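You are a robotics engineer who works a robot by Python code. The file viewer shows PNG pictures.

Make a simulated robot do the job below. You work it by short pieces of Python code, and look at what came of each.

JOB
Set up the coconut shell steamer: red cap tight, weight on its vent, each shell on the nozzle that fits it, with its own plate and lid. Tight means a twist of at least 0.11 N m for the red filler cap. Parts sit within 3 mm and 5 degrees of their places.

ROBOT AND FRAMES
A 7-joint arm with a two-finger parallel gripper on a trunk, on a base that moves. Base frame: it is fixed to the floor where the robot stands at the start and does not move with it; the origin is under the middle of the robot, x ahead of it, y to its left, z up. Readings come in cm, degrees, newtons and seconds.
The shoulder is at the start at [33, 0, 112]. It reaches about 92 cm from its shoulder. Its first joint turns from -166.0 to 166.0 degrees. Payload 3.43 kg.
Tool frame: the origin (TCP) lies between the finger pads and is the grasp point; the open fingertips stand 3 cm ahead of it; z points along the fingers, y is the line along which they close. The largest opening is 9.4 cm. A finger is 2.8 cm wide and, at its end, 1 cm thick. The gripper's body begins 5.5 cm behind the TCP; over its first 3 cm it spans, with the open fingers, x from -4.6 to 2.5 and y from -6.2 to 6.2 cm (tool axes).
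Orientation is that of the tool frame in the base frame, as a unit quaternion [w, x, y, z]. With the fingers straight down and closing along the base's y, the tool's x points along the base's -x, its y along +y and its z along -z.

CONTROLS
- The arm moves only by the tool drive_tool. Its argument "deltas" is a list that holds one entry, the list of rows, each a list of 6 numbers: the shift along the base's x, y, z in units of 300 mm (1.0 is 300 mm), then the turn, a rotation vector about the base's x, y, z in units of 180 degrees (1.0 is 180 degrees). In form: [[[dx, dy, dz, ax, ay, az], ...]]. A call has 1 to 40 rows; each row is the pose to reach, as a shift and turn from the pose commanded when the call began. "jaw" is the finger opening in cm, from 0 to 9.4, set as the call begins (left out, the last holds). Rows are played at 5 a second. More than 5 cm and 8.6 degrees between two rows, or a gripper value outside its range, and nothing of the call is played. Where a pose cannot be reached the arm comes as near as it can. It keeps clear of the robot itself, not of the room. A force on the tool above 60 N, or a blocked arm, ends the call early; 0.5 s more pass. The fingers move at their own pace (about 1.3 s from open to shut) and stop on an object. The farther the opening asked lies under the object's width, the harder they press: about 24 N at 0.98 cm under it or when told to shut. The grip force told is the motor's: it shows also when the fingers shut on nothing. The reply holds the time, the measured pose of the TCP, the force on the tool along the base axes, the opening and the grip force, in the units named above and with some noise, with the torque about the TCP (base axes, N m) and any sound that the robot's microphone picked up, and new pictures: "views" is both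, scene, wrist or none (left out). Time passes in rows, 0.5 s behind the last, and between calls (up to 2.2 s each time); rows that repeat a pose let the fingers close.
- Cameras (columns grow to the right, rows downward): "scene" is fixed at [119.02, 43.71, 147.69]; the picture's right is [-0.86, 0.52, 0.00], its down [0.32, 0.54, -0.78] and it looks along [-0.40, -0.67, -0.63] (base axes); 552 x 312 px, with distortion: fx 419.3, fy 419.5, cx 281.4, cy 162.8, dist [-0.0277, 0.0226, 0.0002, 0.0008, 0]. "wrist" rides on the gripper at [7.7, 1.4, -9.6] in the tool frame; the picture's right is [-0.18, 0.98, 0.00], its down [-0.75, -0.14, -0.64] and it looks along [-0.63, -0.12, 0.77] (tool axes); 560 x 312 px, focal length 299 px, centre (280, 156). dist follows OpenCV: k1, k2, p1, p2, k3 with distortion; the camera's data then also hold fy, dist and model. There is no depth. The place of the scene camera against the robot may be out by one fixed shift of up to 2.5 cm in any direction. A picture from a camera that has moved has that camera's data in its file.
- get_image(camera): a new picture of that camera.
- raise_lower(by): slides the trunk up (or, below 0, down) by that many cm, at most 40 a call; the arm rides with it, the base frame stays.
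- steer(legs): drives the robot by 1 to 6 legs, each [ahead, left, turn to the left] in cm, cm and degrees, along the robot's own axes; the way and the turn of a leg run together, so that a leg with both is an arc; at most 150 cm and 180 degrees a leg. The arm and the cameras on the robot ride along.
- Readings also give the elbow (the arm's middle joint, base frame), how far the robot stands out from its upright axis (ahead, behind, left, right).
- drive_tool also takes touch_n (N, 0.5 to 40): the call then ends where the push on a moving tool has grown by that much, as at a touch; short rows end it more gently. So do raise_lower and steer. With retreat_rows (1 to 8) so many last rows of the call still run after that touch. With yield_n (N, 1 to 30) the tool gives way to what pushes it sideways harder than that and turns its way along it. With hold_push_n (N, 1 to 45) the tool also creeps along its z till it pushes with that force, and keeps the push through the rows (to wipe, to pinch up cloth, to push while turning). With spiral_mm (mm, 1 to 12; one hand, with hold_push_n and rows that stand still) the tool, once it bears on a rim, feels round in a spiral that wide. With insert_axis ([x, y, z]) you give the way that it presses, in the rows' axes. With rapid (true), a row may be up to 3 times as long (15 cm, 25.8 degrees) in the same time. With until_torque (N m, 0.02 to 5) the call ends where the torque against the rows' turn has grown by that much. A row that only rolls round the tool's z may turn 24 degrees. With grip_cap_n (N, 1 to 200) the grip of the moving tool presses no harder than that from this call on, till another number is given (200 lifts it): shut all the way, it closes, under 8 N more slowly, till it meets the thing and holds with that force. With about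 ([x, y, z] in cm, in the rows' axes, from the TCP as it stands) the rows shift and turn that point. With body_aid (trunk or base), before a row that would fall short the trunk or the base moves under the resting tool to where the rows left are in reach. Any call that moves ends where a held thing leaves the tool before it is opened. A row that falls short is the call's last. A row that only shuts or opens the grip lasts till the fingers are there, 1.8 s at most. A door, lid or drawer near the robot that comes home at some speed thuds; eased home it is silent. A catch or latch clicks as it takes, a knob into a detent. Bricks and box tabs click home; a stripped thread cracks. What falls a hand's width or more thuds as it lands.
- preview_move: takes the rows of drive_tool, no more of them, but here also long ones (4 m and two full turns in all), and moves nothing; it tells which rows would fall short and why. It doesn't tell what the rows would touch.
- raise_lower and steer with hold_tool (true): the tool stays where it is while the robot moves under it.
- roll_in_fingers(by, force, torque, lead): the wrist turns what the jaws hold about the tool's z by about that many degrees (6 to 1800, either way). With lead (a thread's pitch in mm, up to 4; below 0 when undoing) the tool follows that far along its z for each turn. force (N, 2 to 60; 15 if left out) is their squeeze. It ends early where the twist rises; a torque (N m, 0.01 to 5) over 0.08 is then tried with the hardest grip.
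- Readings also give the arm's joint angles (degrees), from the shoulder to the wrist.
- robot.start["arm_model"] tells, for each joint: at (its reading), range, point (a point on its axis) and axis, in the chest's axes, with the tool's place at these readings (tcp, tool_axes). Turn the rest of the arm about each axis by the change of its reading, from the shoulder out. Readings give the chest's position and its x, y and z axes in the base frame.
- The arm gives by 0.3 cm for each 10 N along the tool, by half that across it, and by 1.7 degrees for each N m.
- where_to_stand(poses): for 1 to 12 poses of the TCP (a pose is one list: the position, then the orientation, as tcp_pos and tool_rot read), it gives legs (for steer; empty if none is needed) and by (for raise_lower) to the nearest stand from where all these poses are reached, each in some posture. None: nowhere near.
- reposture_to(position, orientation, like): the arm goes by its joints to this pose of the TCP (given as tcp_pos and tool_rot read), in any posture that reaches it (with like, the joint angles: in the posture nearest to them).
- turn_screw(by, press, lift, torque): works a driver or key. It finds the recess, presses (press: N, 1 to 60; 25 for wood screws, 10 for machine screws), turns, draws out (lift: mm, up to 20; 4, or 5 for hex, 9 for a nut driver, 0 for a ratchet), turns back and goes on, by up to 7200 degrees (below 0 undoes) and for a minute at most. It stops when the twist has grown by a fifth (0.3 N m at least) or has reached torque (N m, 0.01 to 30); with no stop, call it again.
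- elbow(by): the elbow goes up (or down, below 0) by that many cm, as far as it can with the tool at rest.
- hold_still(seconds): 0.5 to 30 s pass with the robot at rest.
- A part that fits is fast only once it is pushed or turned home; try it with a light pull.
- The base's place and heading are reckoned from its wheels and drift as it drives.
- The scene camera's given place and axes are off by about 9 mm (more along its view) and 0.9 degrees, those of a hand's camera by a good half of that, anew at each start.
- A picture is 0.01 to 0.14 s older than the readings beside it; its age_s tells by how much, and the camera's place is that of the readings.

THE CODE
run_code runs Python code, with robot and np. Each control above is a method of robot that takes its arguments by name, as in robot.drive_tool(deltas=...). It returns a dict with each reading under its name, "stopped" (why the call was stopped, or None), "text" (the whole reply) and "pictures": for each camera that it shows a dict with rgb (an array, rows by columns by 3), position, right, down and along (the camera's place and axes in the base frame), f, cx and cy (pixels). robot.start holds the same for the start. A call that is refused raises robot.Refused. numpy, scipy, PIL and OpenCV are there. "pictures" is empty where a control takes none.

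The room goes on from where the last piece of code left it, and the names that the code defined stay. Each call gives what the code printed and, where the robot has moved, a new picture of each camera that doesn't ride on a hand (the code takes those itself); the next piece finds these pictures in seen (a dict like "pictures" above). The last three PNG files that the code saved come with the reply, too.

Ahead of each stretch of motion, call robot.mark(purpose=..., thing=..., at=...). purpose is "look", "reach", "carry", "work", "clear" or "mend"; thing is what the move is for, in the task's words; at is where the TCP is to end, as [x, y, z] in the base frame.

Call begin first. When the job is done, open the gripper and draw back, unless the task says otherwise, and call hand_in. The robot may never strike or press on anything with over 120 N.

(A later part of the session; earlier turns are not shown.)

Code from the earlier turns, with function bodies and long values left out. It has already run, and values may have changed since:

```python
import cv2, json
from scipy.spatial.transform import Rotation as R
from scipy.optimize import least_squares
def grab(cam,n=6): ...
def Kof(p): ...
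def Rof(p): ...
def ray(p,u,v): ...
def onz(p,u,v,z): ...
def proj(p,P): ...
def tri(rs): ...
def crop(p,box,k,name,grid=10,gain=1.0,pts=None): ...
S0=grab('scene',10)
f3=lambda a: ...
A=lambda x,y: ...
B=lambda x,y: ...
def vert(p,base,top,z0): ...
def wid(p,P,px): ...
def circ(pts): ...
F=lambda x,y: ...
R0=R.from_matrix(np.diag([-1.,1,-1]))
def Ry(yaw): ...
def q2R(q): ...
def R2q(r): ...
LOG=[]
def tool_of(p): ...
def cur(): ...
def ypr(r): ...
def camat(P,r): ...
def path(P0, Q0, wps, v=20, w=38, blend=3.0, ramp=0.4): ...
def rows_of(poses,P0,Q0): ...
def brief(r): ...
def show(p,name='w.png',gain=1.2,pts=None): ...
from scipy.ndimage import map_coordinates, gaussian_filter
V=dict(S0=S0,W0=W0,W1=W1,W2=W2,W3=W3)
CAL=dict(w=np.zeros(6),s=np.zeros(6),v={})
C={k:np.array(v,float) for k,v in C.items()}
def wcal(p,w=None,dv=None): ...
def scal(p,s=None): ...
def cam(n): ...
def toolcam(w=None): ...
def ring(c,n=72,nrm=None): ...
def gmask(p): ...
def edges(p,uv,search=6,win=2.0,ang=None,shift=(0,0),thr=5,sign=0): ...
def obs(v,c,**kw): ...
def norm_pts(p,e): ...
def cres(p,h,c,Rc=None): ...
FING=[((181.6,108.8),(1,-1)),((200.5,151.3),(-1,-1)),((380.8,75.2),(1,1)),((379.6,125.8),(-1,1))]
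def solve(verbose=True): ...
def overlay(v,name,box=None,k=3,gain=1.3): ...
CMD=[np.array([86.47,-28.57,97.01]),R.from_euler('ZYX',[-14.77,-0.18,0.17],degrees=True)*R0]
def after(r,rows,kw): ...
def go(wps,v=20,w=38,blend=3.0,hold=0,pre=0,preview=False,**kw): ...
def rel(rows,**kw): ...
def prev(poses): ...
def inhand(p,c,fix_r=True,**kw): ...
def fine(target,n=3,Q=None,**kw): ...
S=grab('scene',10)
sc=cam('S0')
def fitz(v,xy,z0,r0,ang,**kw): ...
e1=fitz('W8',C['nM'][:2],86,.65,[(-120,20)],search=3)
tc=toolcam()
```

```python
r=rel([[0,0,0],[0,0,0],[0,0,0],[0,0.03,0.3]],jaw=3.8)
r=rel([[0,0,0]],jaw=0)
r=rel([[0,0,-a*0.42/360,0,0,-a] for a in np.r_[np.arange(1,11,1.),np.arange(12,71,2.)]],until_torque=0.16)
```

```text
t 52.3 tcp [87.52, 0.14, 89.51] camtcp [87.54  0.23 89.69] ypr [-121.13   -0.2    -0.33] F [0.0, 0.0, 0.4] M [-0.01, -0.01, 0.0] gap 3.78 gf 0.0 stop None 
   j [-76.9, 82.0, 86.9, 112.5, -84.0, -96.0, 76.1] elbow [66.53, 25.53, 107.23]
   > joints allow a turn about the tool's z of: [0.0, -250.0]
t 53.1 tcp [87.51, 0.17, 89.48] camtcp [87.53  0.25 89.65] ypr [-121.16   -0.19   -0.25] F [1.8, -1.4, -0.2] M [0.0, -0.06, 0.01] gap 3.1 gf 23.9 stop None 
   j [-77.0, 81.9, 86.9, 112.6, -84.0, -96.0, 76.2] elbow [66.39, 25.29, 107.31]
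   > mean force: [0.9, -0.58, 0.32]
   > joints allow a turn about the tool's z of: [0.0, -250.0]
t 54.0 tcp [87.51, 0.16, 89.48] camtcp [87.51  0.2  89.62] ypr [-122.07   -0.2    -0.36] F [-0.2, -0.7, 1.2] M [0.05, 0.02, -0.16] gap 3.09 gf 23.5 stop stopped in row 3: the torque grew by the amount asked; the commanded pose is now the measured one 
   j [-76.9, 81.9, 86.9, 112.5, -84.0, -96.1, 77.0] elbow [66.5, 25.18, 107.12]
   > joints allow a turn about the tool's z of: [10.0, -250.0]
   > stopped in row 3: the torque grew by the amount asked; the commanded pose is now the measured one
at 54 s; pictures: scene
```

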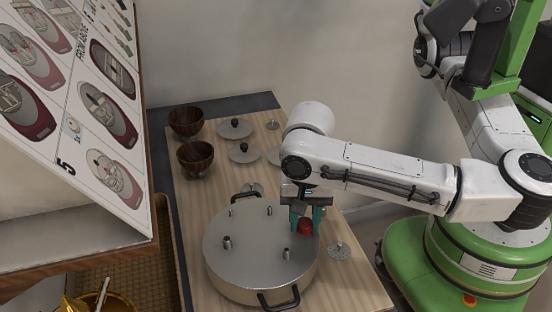

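```python
robot.mark(purpose='clear',thing='red cap',at=[87.5,0.2,99.6])
r=rel([[0,0,0]],jaw=4.0)
r=robot.raise_lower(by=10); brief(r); CMD[:]=cur()
V['W11']=grab('wrist',6)
robot.mark(purpose='reach',thing='weight',at=[77.75,-6.75,83.0])
go([([79,-6,94],Ry(-103)),([77.75,-6.75,90],Ry(-99))],preview=True)
go([([79,-6,94],Ry(-103)),([77.75,-6.75,90],Ry(-99))],v=18)
V['W12']=grab('wrist',8); show(V['W11'],'a.png');show(V['W12'],pts=proj(cam('W12'),ring(C['wk'])))
```

```text
t 55.0 tcp [87.46, 0.13, 89.6] camtcp [87.49  0.15 89.64] ypr [-121.46   -0.26   -0.33] F [0.5, -1.0, -0.1] M [-0.01, 0.04, -0.01] gap 3.99 gf 0.1 stop None 
   j [-76.9, 81.9, 87.0, 112.4, -83.9, -96.1, 76.5] elbow [66.39, 25.4, 107.14]
   > mean force: [-0.23, -0.2, 1.01]
   > joints allow a turn about the tool's z of: [10.0, -250.0]
t 56.8 tcp [87.49, 0.16, 99.52] camtcp [87.61  0.13 99.57] ypr [-121.6    -0.23   -0.44] F [0.1, 0.1, 0.7] M [0.01, -0.03, -0.02] gap 3.99 gf 0.0 stop None 
   j [-76.9, 82.0, 86.9, 112.4, -84.1, -96.0, 76.5] elbow [66.54, 25.19, 117.08]
7 every row is in reach
t 58.6 tcp [77.63, -6.78, 89.9] camtcp [77.64 -6.82 89.98] ypr [-99.15  -0.04   0.35] F [-0.9, 0.6, 0.3] M [0.02, 0.0, -0.01] gap 3.99 gf 0.1 stop None 
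   j [-78.3, 70.1, 100.0, 129.9, -68.1, -95.0, 36.9] elbow [64.91, 23.71, 108.87]
   > joints allow a turn about the tool's z of: [80.0, -220.0]
at 59 s; pictures: scene, a.png, w.png
```

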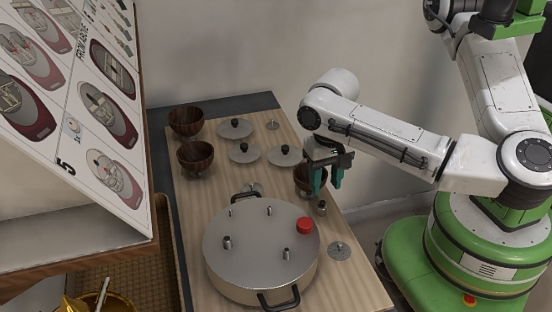

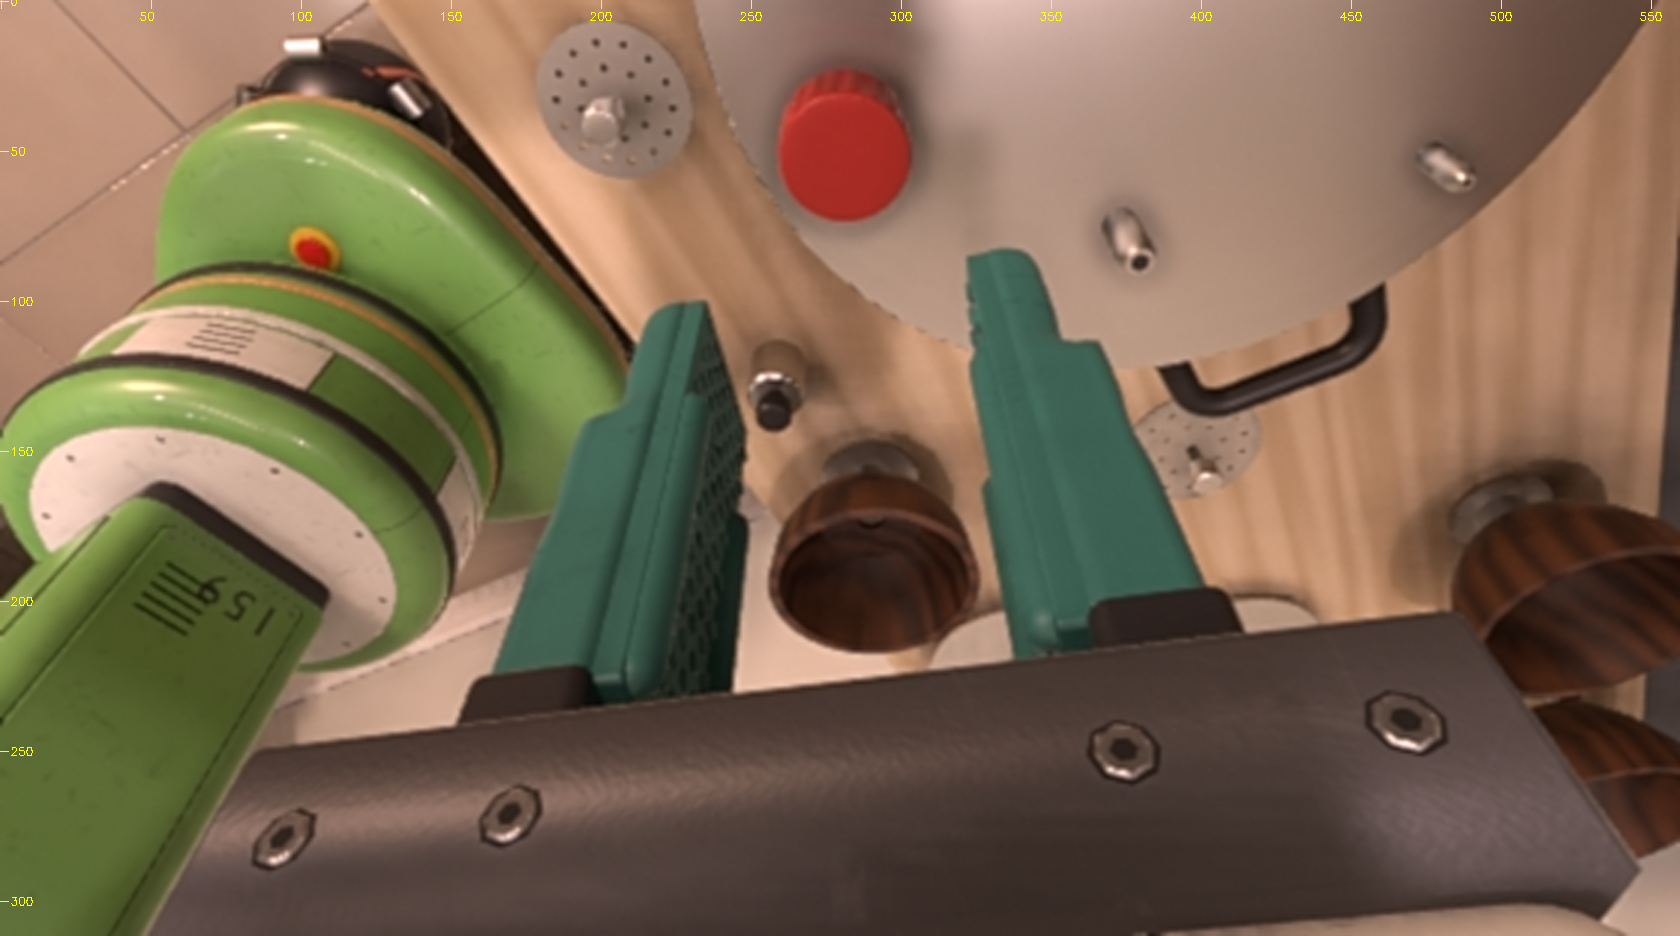

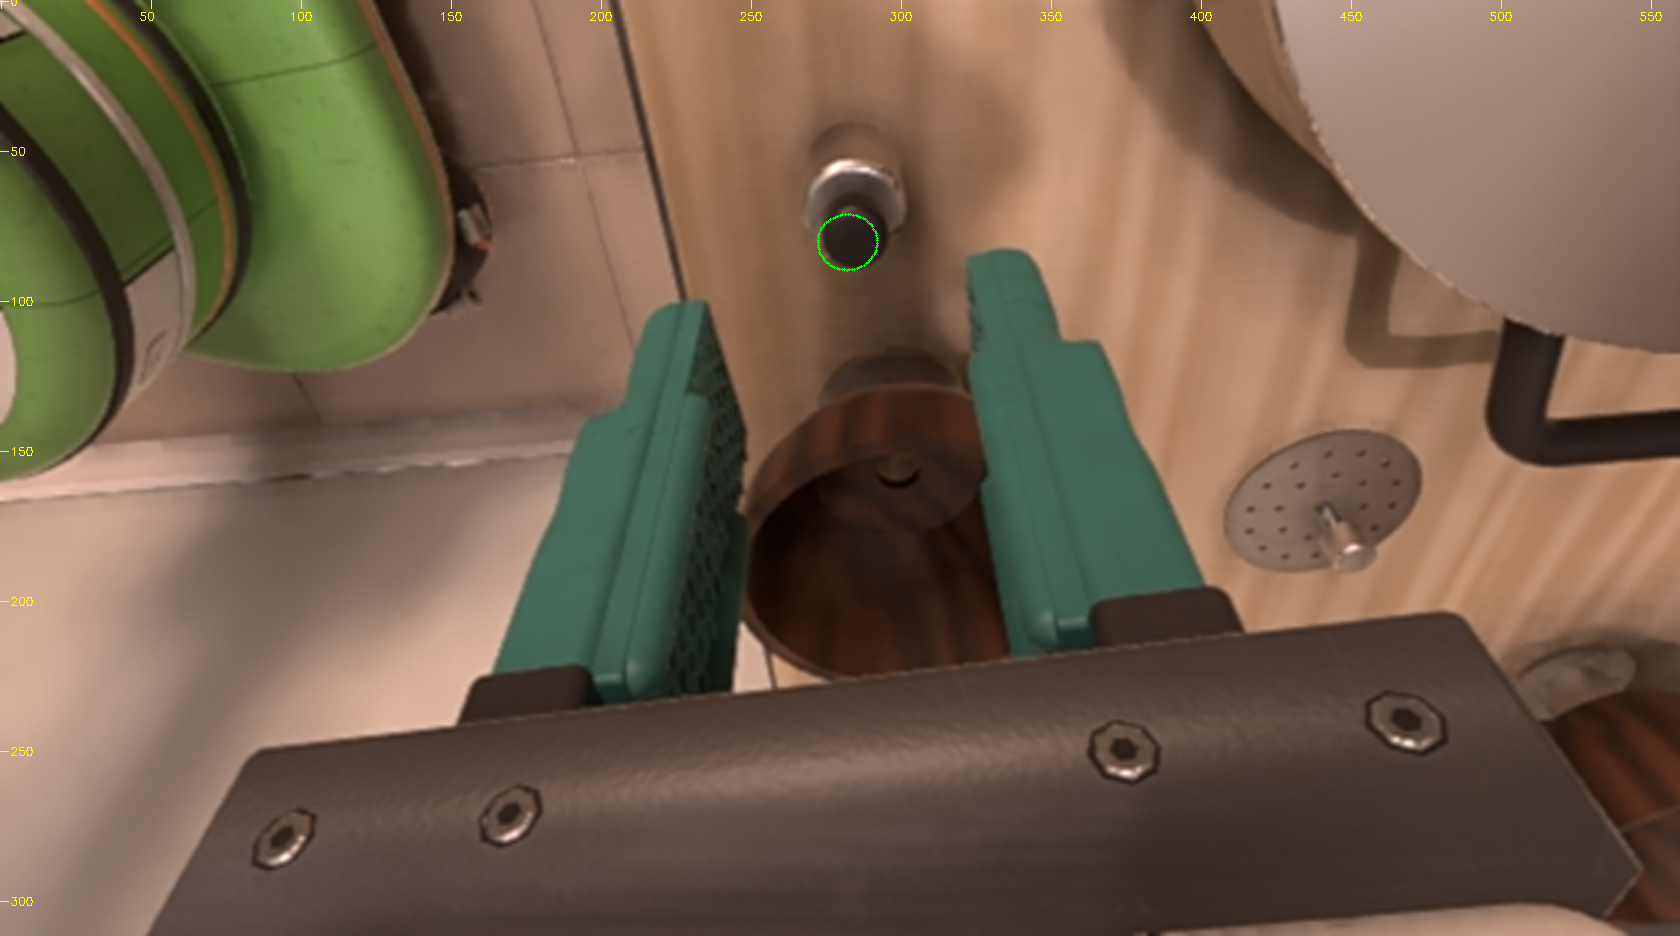

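```python
C['wk'][3]=.68
obs('W12','wk',search=3,ang=[(0,180)],sign=1);obs('W11','wk',search=3,ang=[(0,180)],sign=1);obs('W8','wk',search=3,ang=[(-30,140)],sign=1);obs('W2','wk',search=3,ang=[(-30,140)],sign=1)
obs('W11','nS',search=3,win=1.2,sign=1);obs('W11','plM',search=3);obs('W12','plL',search=3);obs('W11','shS',search=3,ang=[(-10,190)],sign=1);obs('W12','pot',search=2,thr=10)
solve(False)
print('vent',tri([ray(cam('W11'),*F(1466,181)),ray(cam('S0'),*B(362,241))]))
print('nL',onz(cam('S0'),*B(333,464),88.47))
crop(V['W12'],(255,30,315,100),10,'a.png',gain=1.3,pts=np.r_[proj(cam('W12'),ring(C['wk'])),proj(cam('W12'),ring([*C['wk'][:2],79.25,1])),proj(cam('W12'),ring([*C['wk'][:2],81.5,1]))]);crop(V['W11'],(460,35,505,75),16,'b.png',gain=1.3)
overlay('W11','c.png',(240,100,340,225),8,gain=2)
```

```text
w [ 0.27 -0.2  -0.19 -0.37  0.39 -0.3 ] sd [0.02 0.02 0.07 0.04 0.05 0.07] 
s [1.31 2.18 1.31 0.55 0.15 0.24]
cap [ 89.65 -27.88  80.89   1.59] [0.03 0.02 0.07 0.01]
lidL [ 80.36 -46.55  80.05   5.31] [0.05 0.04 0.08 0.01]
lidM [ 74.37 -28.51  80.08   4.81] [0.03 0.03 0.08 0.01]
lidS [ 83.22 -34.89  80.06   4.32] [0.03 0.03 0.07 0.01]
nM [94.15  4.4  88.44  0.43] [0.03 0.03 0.07 0.  ]
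nS [91.43 -6.64 88.49  0.23] [0.02 0.05 0.09 0.  ]
neck [87.43  0.16 87.45  0.86] [0.02 0.02 0.07 0.  ]
plL [ 88.04 -21.54  79.33   2.92] [0.02 0.02 0.07 0.01]
plM [80.89  4.07 79.33  2.52] [0.02 0.02 0.07 0.01]
plS [ 69.91 -42.97  79.33   2.13] [0.04 0.04 0.07 0.01]
pot [96.01 -1.92 86.14 11.4 ] [0.02 0.02 0.07 0.02]
shS [ 76.65 -13.64  85.74   4.09] [0.02 0.02 0.07 0.02]
wk [77.82 -6.73 82.83  0.66] [0.02 0.02 0.07 0.01]
vent (array([ 98.47, -10.4 ,  87.84]), [np.float64(0.06552187356544167), np.float64(0.0655218735654291)])
nL [102.39  -3.52  88.47]
at 59 s; pictures: a.png, b.png, c.png
```

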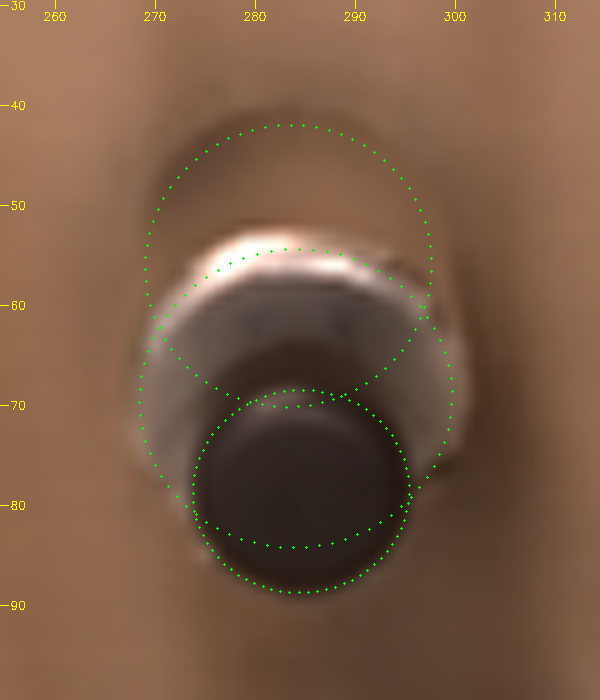

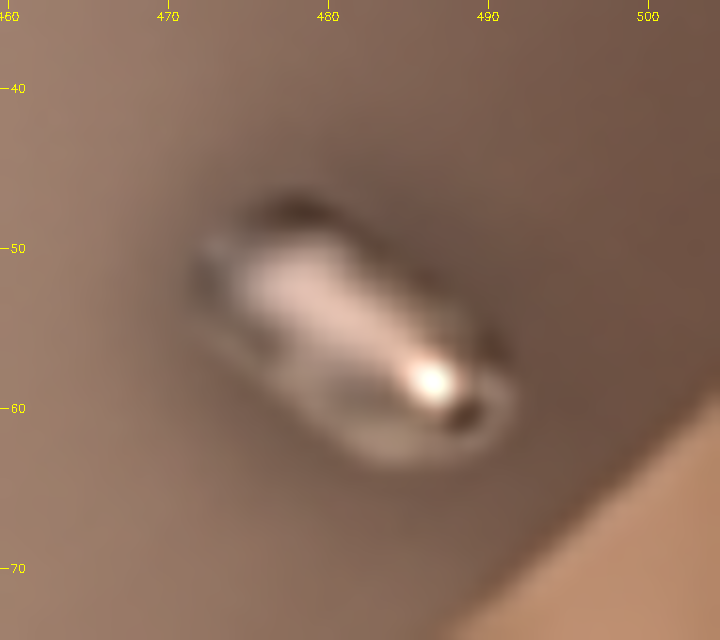

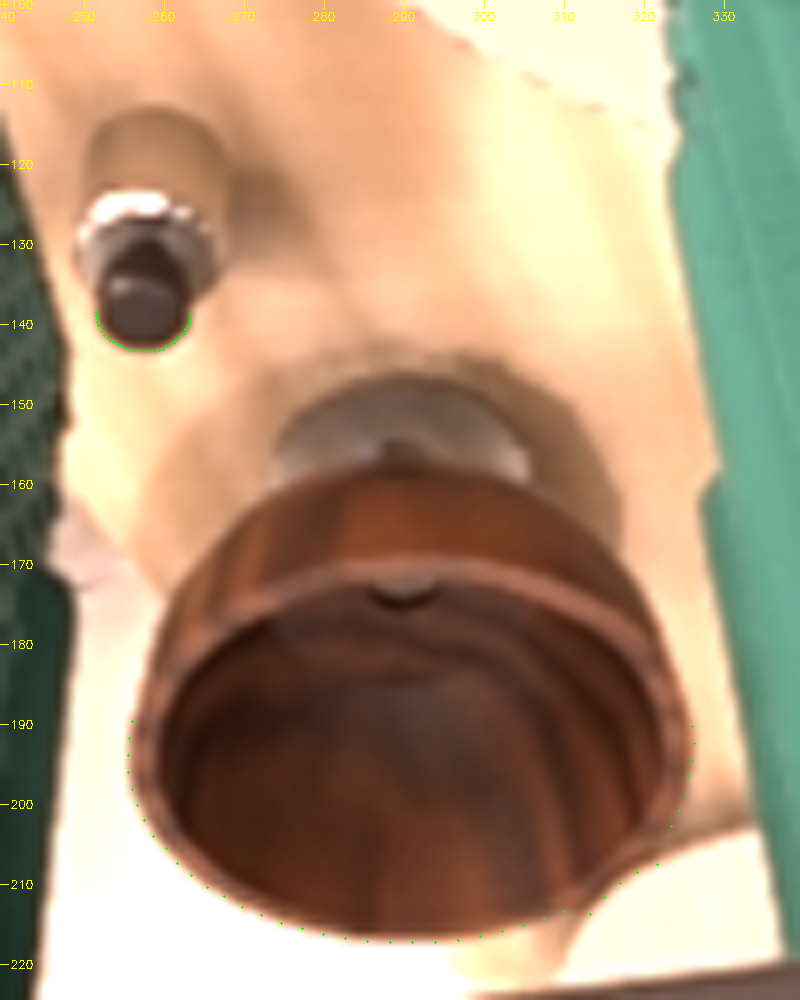

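```python
go([([77.87,-6.69,83.15],Ry(-99))],v=12,jaw=3.4)
P,Q=cur(); d=np.r_[C['wk'][:2]-(P+Q.apply([0,0,2.3]))[:2],0]; print(d)
r=rel([d]*3,jaw=0,grip_cap_n=15)
V['W13']=grab('wrist',6); GW=cur()
if 1.7<r['finger_gap']<2.3:
    robot.mark(purpose='carry',thing='weight',at=[98.47,-10.4,90.1])
    go([([77.85,-6.7,95.5],Ry(-94)),([98.47,-10.4,96],Ry(-75))],blend=4)
    V['W14']=grab('wrist',8); show(V['W14'],pts=proj(cam('W14'),ring([98.47,-10.4,87.84,.33],24)))
show(V['W13'],'a.png')
```

```text
t 60.0 tcp [77.81, -6.63, 83.13] camtcp [77.71 -6.45 83.21] ypr [-99.26  -0.02   0.37] F [-0.7, 0.6, -0.3] M [0.0, 0.04, -0.02] gap 3.39 gf 0.0 stop None 
   j [-80.0, 66.5, 109.0, 124.6, -59.8, -88.6, 40.3] elbow [63.37, 23.43, 106.06]
   > joints allow a turn about the tool's z of: [90.0, -230.0]
[ 0.09 -0.27  0.  ]
t 61.0 tcp [77.86, -6.86, 83.18] camtcp [77.83 -6.95 83.32] ypr [-99.25  -0.05   0.29] F [-0.7, 0.1, 1.1] M [-0.01, 0.03, 0.02] gap 2.12 gf 13.6 stop None 
   j [-79.4, 66.3, 108.8, 124.4, -59.9, -88.8, 40.0] elbow [63.76, 23.01, 106.12]
   > mean force: [0.25, -0.06, 0.15]
   > joints allow a turn about the tool's z of: [90.0, -230.0]
t 63.6 tcp [98.18, -10.3, 96.04] camtcp [ 98.21 -10.28  96.13] ypr [-75.14  -0.05   0.36] F [-0.1, 1.2, 0.3] M [0.01, 0.02, -0.01] gap 2.12 gf 13.8 stop None 
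   j [-53.7, 78.3, 85.7, 91.0, -78.1, -94.2, 28.6] elbow [77.14, 15.35, 114.66]
   > joints allow a turn about the tool's z of: [140.0, -210.0]
at 64 s; pictures: scene, w.png, a.png
```

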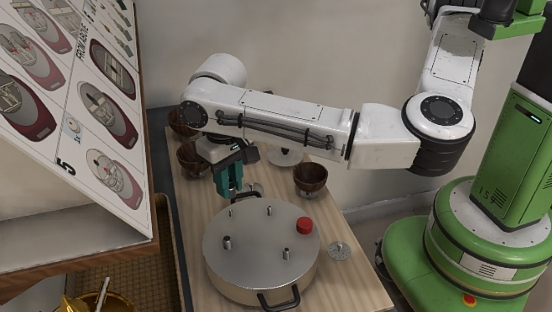

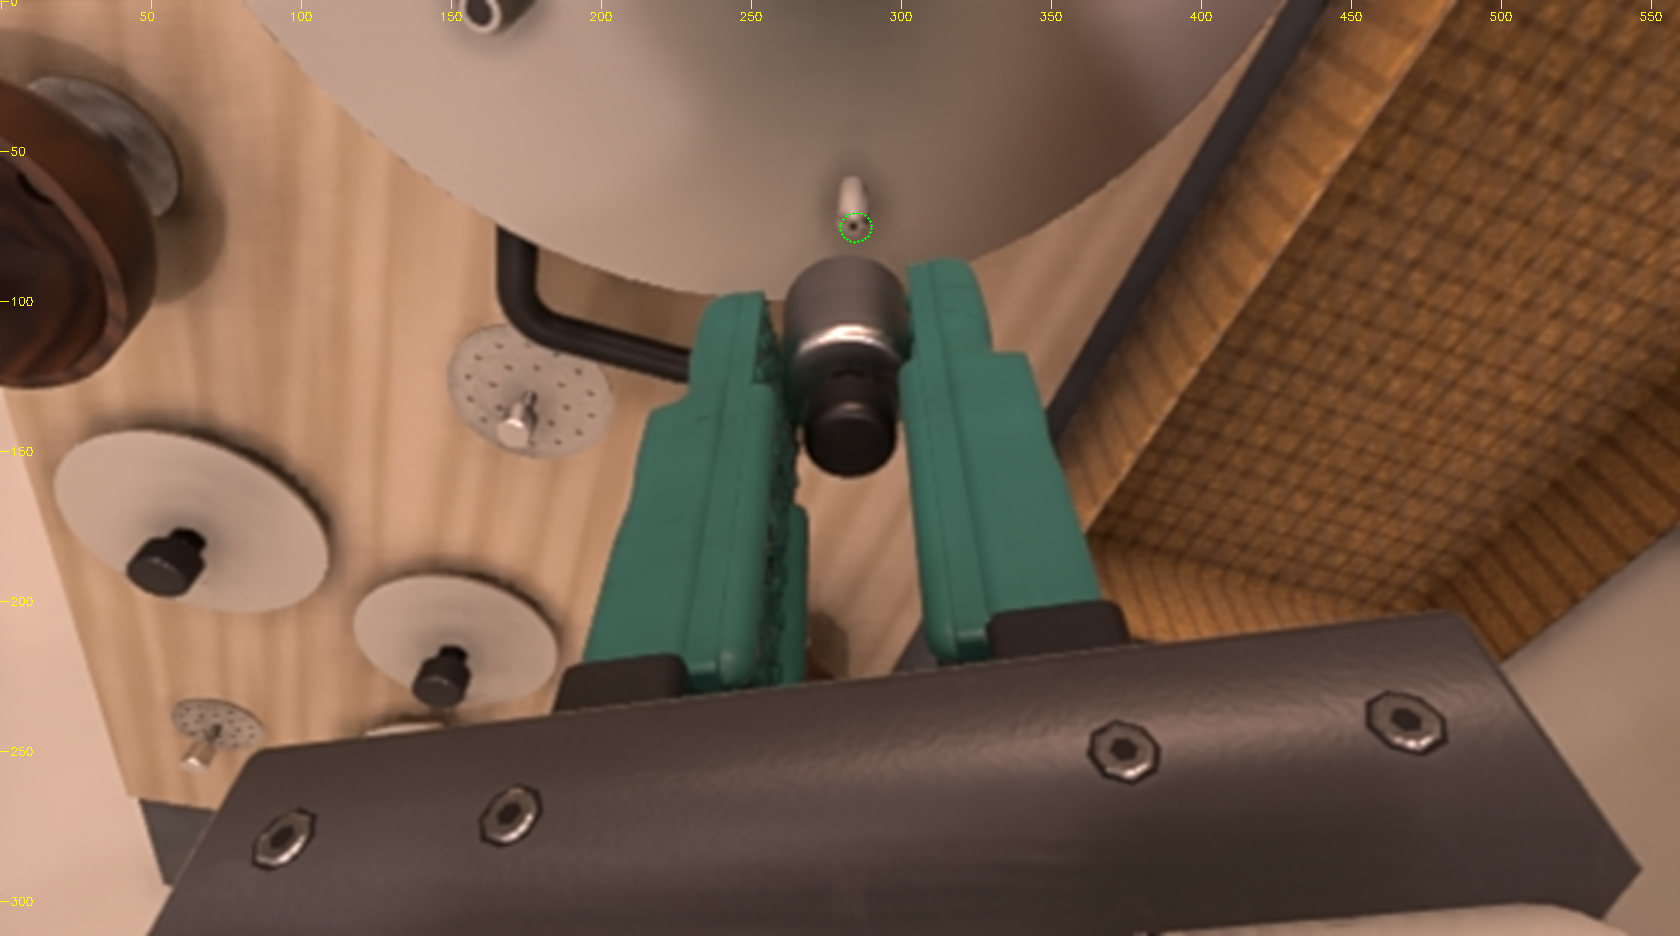

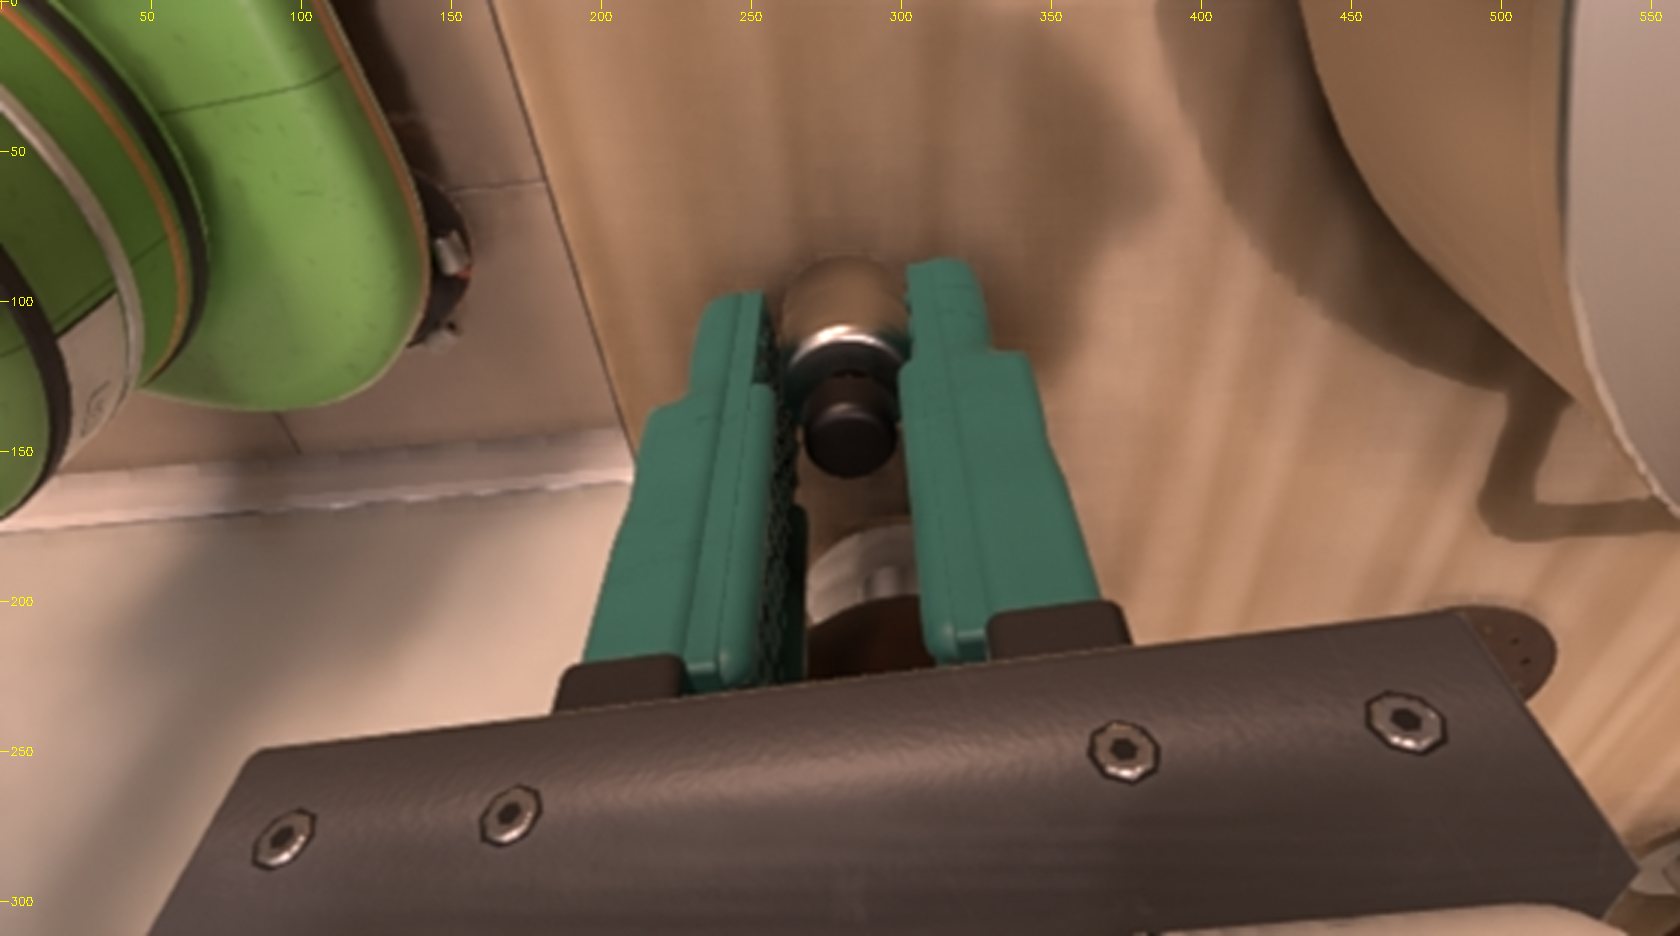

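```python
tc=toolcam()
print('pred',GW[1].inv().apply(C['wk'][:3]-GW[0]),GW[1].inv().apply(np.r_[C['wk'][:2],79.23]-GW[0]))
def inhand_z(p,c,**kw):
    tc=toolcam(); e=edges(p,proj(tc,ring(c)),**kw); h=norm_pts(tc,e)
    o=least_squares(lambda x:np.r_[cres(tc,h,np.r_[x[:2],c[2],x[2]]),(x[2]-c[3])/.01],[c[0],c[1],c[3]],loss='cauchy',f_scale=.4); return o.x,np.median(abs(o.fun)),e
x1,m,e1=inhand_z(V['W14'],[.2,0,.49,.66],ang=[(0,180)],sign=1);print(x1,m)
x2,m,e2=inhand_z(V['W14'],[.2,0,4.07,1.06],ang=[(190,350)],sign=1);print(x2,m)
def darkc(p,u,v,k=3):
    g=cv2.resize(p['rgb'][v-k-2:v+k+3,u-k-2:u+k+3].mean(2),None,fx=10,fy=10,interpolation=cv2.INTER_CUBIC); g=gaussian_filter(g,5)-gaussian_filter(g,18); g=g[20:-20,20:-20]; j,i=np.unravel_index(g.argmin(),g.shape); return u-k+(i+.5)/10-.5,v-k+(j+.5)/10-.5
a=darkc(V['W14'],284,75);b=darkc(V['W11'],488,60,1);print(a,b)
for c in ('lidM','lidS','plL','plS'): obs('W14',c,search=3)
obs('W14','pot',search=2,thr=6)
solve(False);print(CAL['v']['W14'])
print(tri([ray(cam('W14'),*a),ray(cam('W11'),*b)]),onz(wcal(V['W14']),*a,87.84))
for r,P,Q in LOG: print(np.array(r['tcp_pos'])-P,end=' ')
crop(V['W14'],(245,50,320,165),8,'a.png',gain=1.3,pts=np.r_[e1,e2,[a]])
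```

```text
pred [ 0.22 -0.05  0.49] [ 0.23 -0.07  4.09]
[ 0.1  -0.02  0.66] 0.0629784497488433
[ 0.24 -0.01  1.06] 0.11168136744676355
(np.float64(283.95), np.float64(74.85)) (np.float64(488.45), np.float64(60.55))

w [ 0.26 -0.19 -0.17 -0.36  0.36 -0.36] sd [0.02 0.02 0.07 0.04 0.05 0.06] 
s [1.22 2.15 1.3  0.58 0.13 0.29]
cap [ 89.66 -27.86  80.88   1.59] [0.03 0.02 0.07 0.01]
lidL [ 80.4  -46.54  80.03   5.31] [0.04 0.04 0.08 0.01]
lidM [ 74.41 -28.5   80.04   4.82] [0.03 0.03 0.07 0.01]
lidS [ 83.25 -34.88  80.03   4.32] [0.03 0.03 0.07 0.01]
nM [94.12  4.4  88.43  0.43] [0.02 0.03 0.07 0.  ]
nS [91.43 -6.63 88.49  0.23] [0.02 0.04 0.09 0.  ]
neck [87.42  0.16 87.45  0.86] [0.02 0.02 0.07 0.  ]
plL [ 88.04 -21.53  79.34   2.92] [0.02 0.02 0.07 0.01]
plM [80.88  4.06 79.34  2.52] [0.02 0.02 0.07 0.01]
plS [ 69.92 -42.95  79.32   2.14] [0.04 0.04 0.07 0.01]
pot [95.99 -1.91 86.14 11.38] [0.02 0.02 0.07 0.02]
shS [ 76.65 -13.64  85.73   4.09] [0.02 0.02 0.07 0.02]
wk [77.82 -6.73 82.82  0.65] [0.02 0.02 0.07 0.01]
[ 0.02 -0.03  0.04 -0.06  0.02  0.1 ]
(array([ 98.42, -10.34,  88.05]), [np.float64(0.005306451389265767), np.float64(0.005306451389241555)]) [ 98.42 -10.37  87.84]
[ 0.09  0.15 -0.06] [-0.03 -0.04 -0.17] [ 0.04 -0.06 -0.12] [ 0.09  0.03 -0.18] [-0.04 -0.11 -0.23] [ 0.25 -0.2  -0.11] [-0.05 -0.06 -0.26] [ 0.19 -0.03 -0.25] [ 0.19 -0.03 -0.24] [ 0.19 -0.14 -0.07] [ 0.06 -0.04 -0.15] [-0.13 -0.15 -0.2 ] [ 0.2   0.02 -0.14] [ 0.03 -0.07 -0.02] [ 0.08 -0.14 -0.07] [ 0.07 -0.05 -0.06] [-0.02 -0.09 -0.18] [-0.02 -0.08 -0.17] [ 0.   -0.04 -0.14] [-0.03 -0.02 -0.04] [-0.12  0.03 -0.05] [-0.01  0.04 -0.08] [ 0.1  -0.18 -0.08] [ 0.03  0.09 -0.14] [-0.03 -0.02 -0.09]
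at 64 s; pictures: a.png
```

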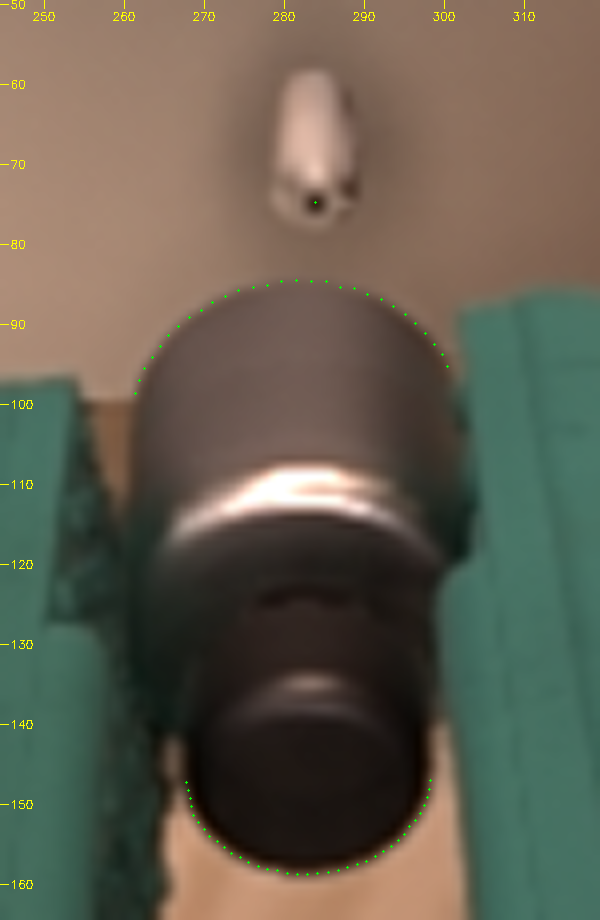

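```python
off=np.array([.21,-.01,4.08]); vent=np.array([98.42,-10.35,87.95])
Qc=R.from_euler('ZYX',[-75,0.05,-.35],degrees=True)*R0
go([([98.64,-10.6,92.5],Qc)],v=7,hold=1)
P,Q=cur(); print('tip',P+Q.apply(off))
r=fine(np.r_[vent[:2],86.0]-Q.apply(off),n=8,touch_n=3)
P,Q=cur(); print('tip',P+Q.apply(off))
V['W15']=grab('wrist',4); show(V['W15'],gain=1.1)
S=grab('scene',6); crop(S,(200,170,290,240),10,'s.png',gain=1.3)
```

```text
t 65.0 tcp [98.57, -10.57, 92.45] camtcp [ 98.52 -10.61  92.53] ypr [-75.1    0.25  -0.09] F [-0.9, -0.1, -0.9] M [0.01, 0.0, 0.01] gap 2.12 gf 14.0 stop None 
   j [-52.9, 75.4, 87.7, 88.8, -75.2, -92.2, 29.7] elbow [77.55, 14.66, 113.0]
   > joints allow a turn about the tool's z of: [140.0, -210.0]
tip [ 98.45 -10.4   88.45]
t 67.6 tcp [98.48, -10.47, 90.09] camtcp [ 98.48 -10.42  90.26] ypr [-75.1    0.22  -0.08] F [-0.5, -0.8, -0.9] M [-0.03, 0.0, 0.03] gap 2.12 gf 13.9 stop stopped in row 9: the force on the tool changed by as much as was asked; the commanded pose now lies on the row's line, as far along as the tool got 
   j [-53.1, 73.9, 89.6, 87.9, -73.8, -90.1, 30.4] elbow [76.93, 14.46, 112.04]
   > joints allow a turn about the tool's z of: [140.0, -210.0]
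   > stopped in row 9: the force on the tool changed by as much as was asked; the commanded pose now lies on the row's line, as far along as the tool got
tip [ 98.41 -10.21  86.18]
at 68 s; pictures: scene, w.png, s.png
```

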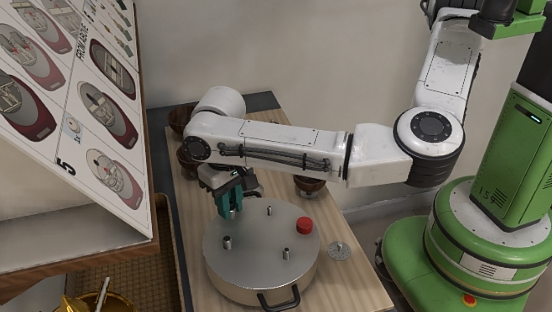

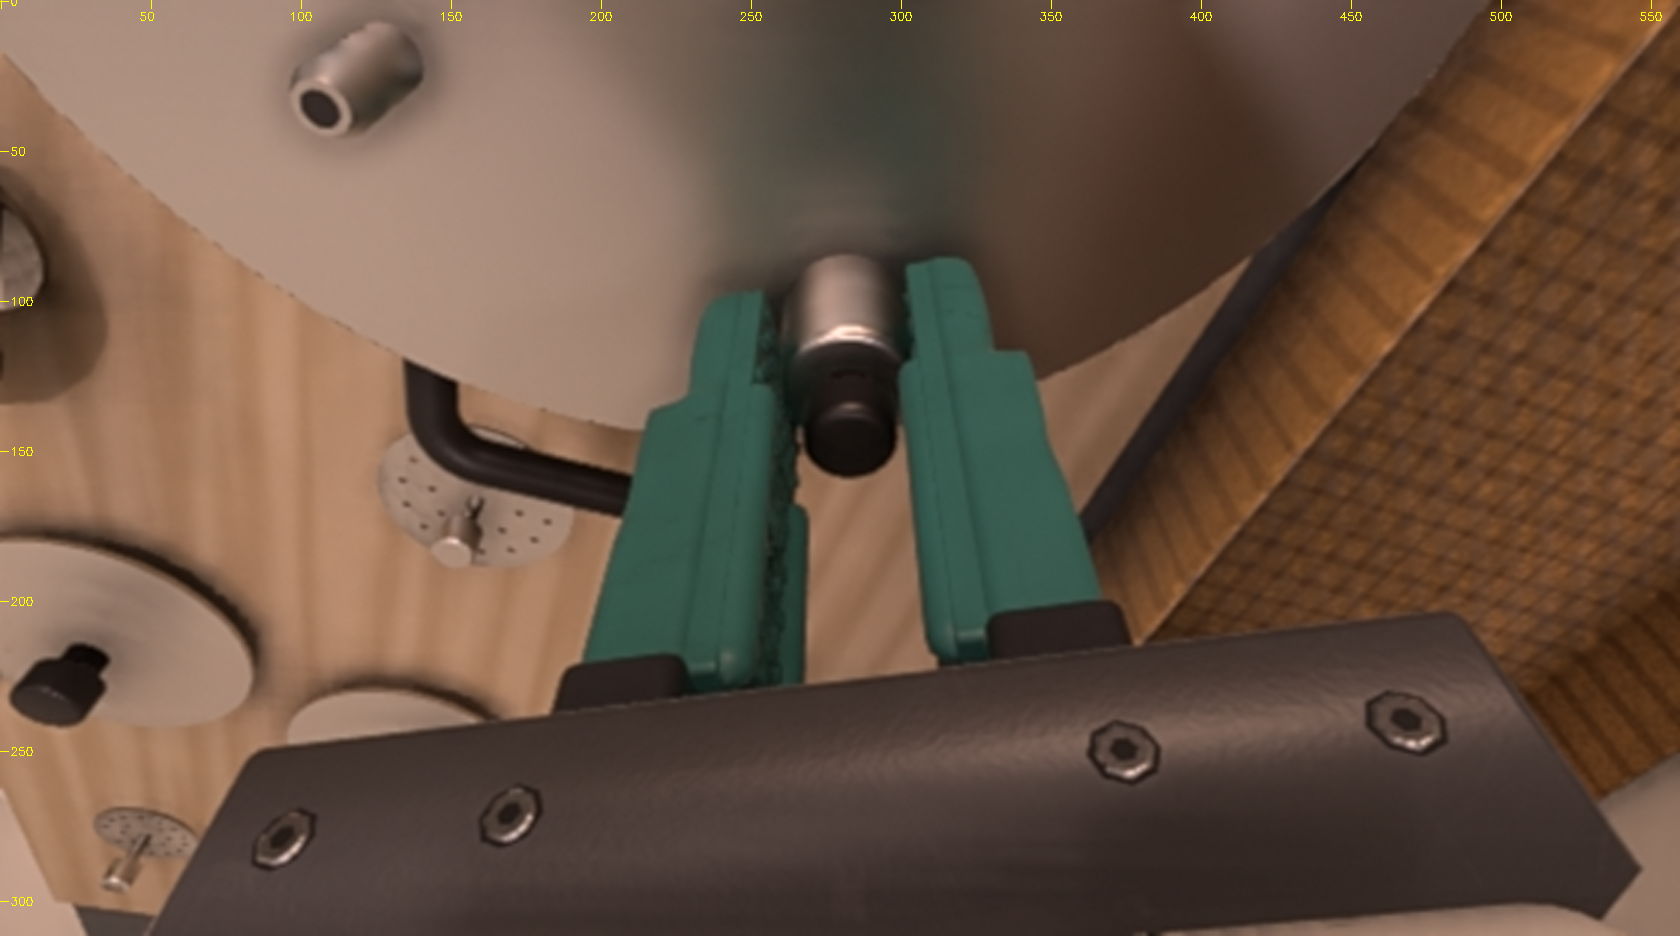

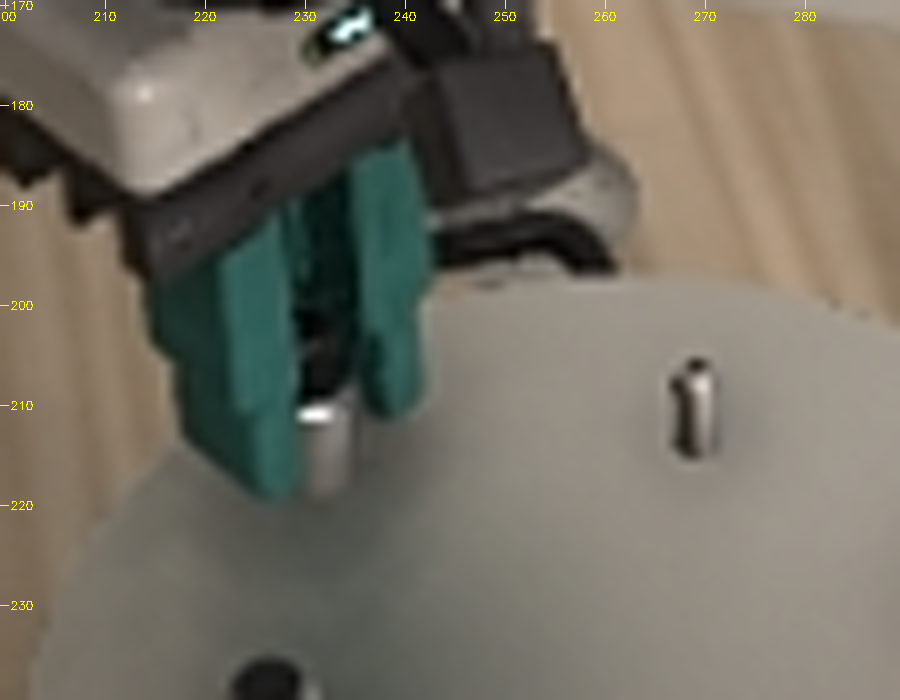

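```python
robot.mark(purpose='clear',thing='weight',at=[98.4,-10.4,96])
go([([98.45,-10.45,94],Ry(-73)),([95,-11,97],Ry(-65))],pre=3,jaw=9.4,v=16)
V['W16']=grab('wrist',6)
robot.mark(purpose='reach',thing='small shell',at=[76.65,-13.64,87.4])
go([([80,-13.2,96],Ry(-50)),([76.65,-13.64,91.5],Ry(-45))],v=18,hold=1)
V['W17']=grab('wrist',8); show(V['W16'],'a.png');show(V['W17'],gain=1.6,pts=proj(cam('W17'),ring(C['shS'])))
```

```text
t 70.7 tcp [95.1, -11.08, 96.98] camtcp [ 95.03 -11.04  97.05] ypr [-65.06  -0.26  -0.05] F [0.0, 0.0, 0.1] M [0.0, 0.03, -0.01] gap 9.36 gf 0.2 stop None 
   j [-55.5, 77.4, 84.9, 98.0, -78.2, -96.5, 13.8] elbow [76.43, 16.29, 114.52]
   > joints allow a turn about the tool's z of: [140.0, -190.0]
t 72.8 tcp [76.82, -13.81, 91.52] camtcp [ 76.73 -13.67  91.51] ypr [-45.16  -0.43   0.12] F [0.7, 0.3, -1.3] M [0.01, 0.03, -0.01] gap 9.36 gf 0.0 stop None 
   j [-64.1, 71.0, 98.1, 130.9, -70.0, -96.2, -31.8] elbow [71.97, 19.09, 109.3]
   > joints allow a turn about the tool's z of: [90.0, -150.0]
at 73 s; pictures: scene, a.png, w.png
```

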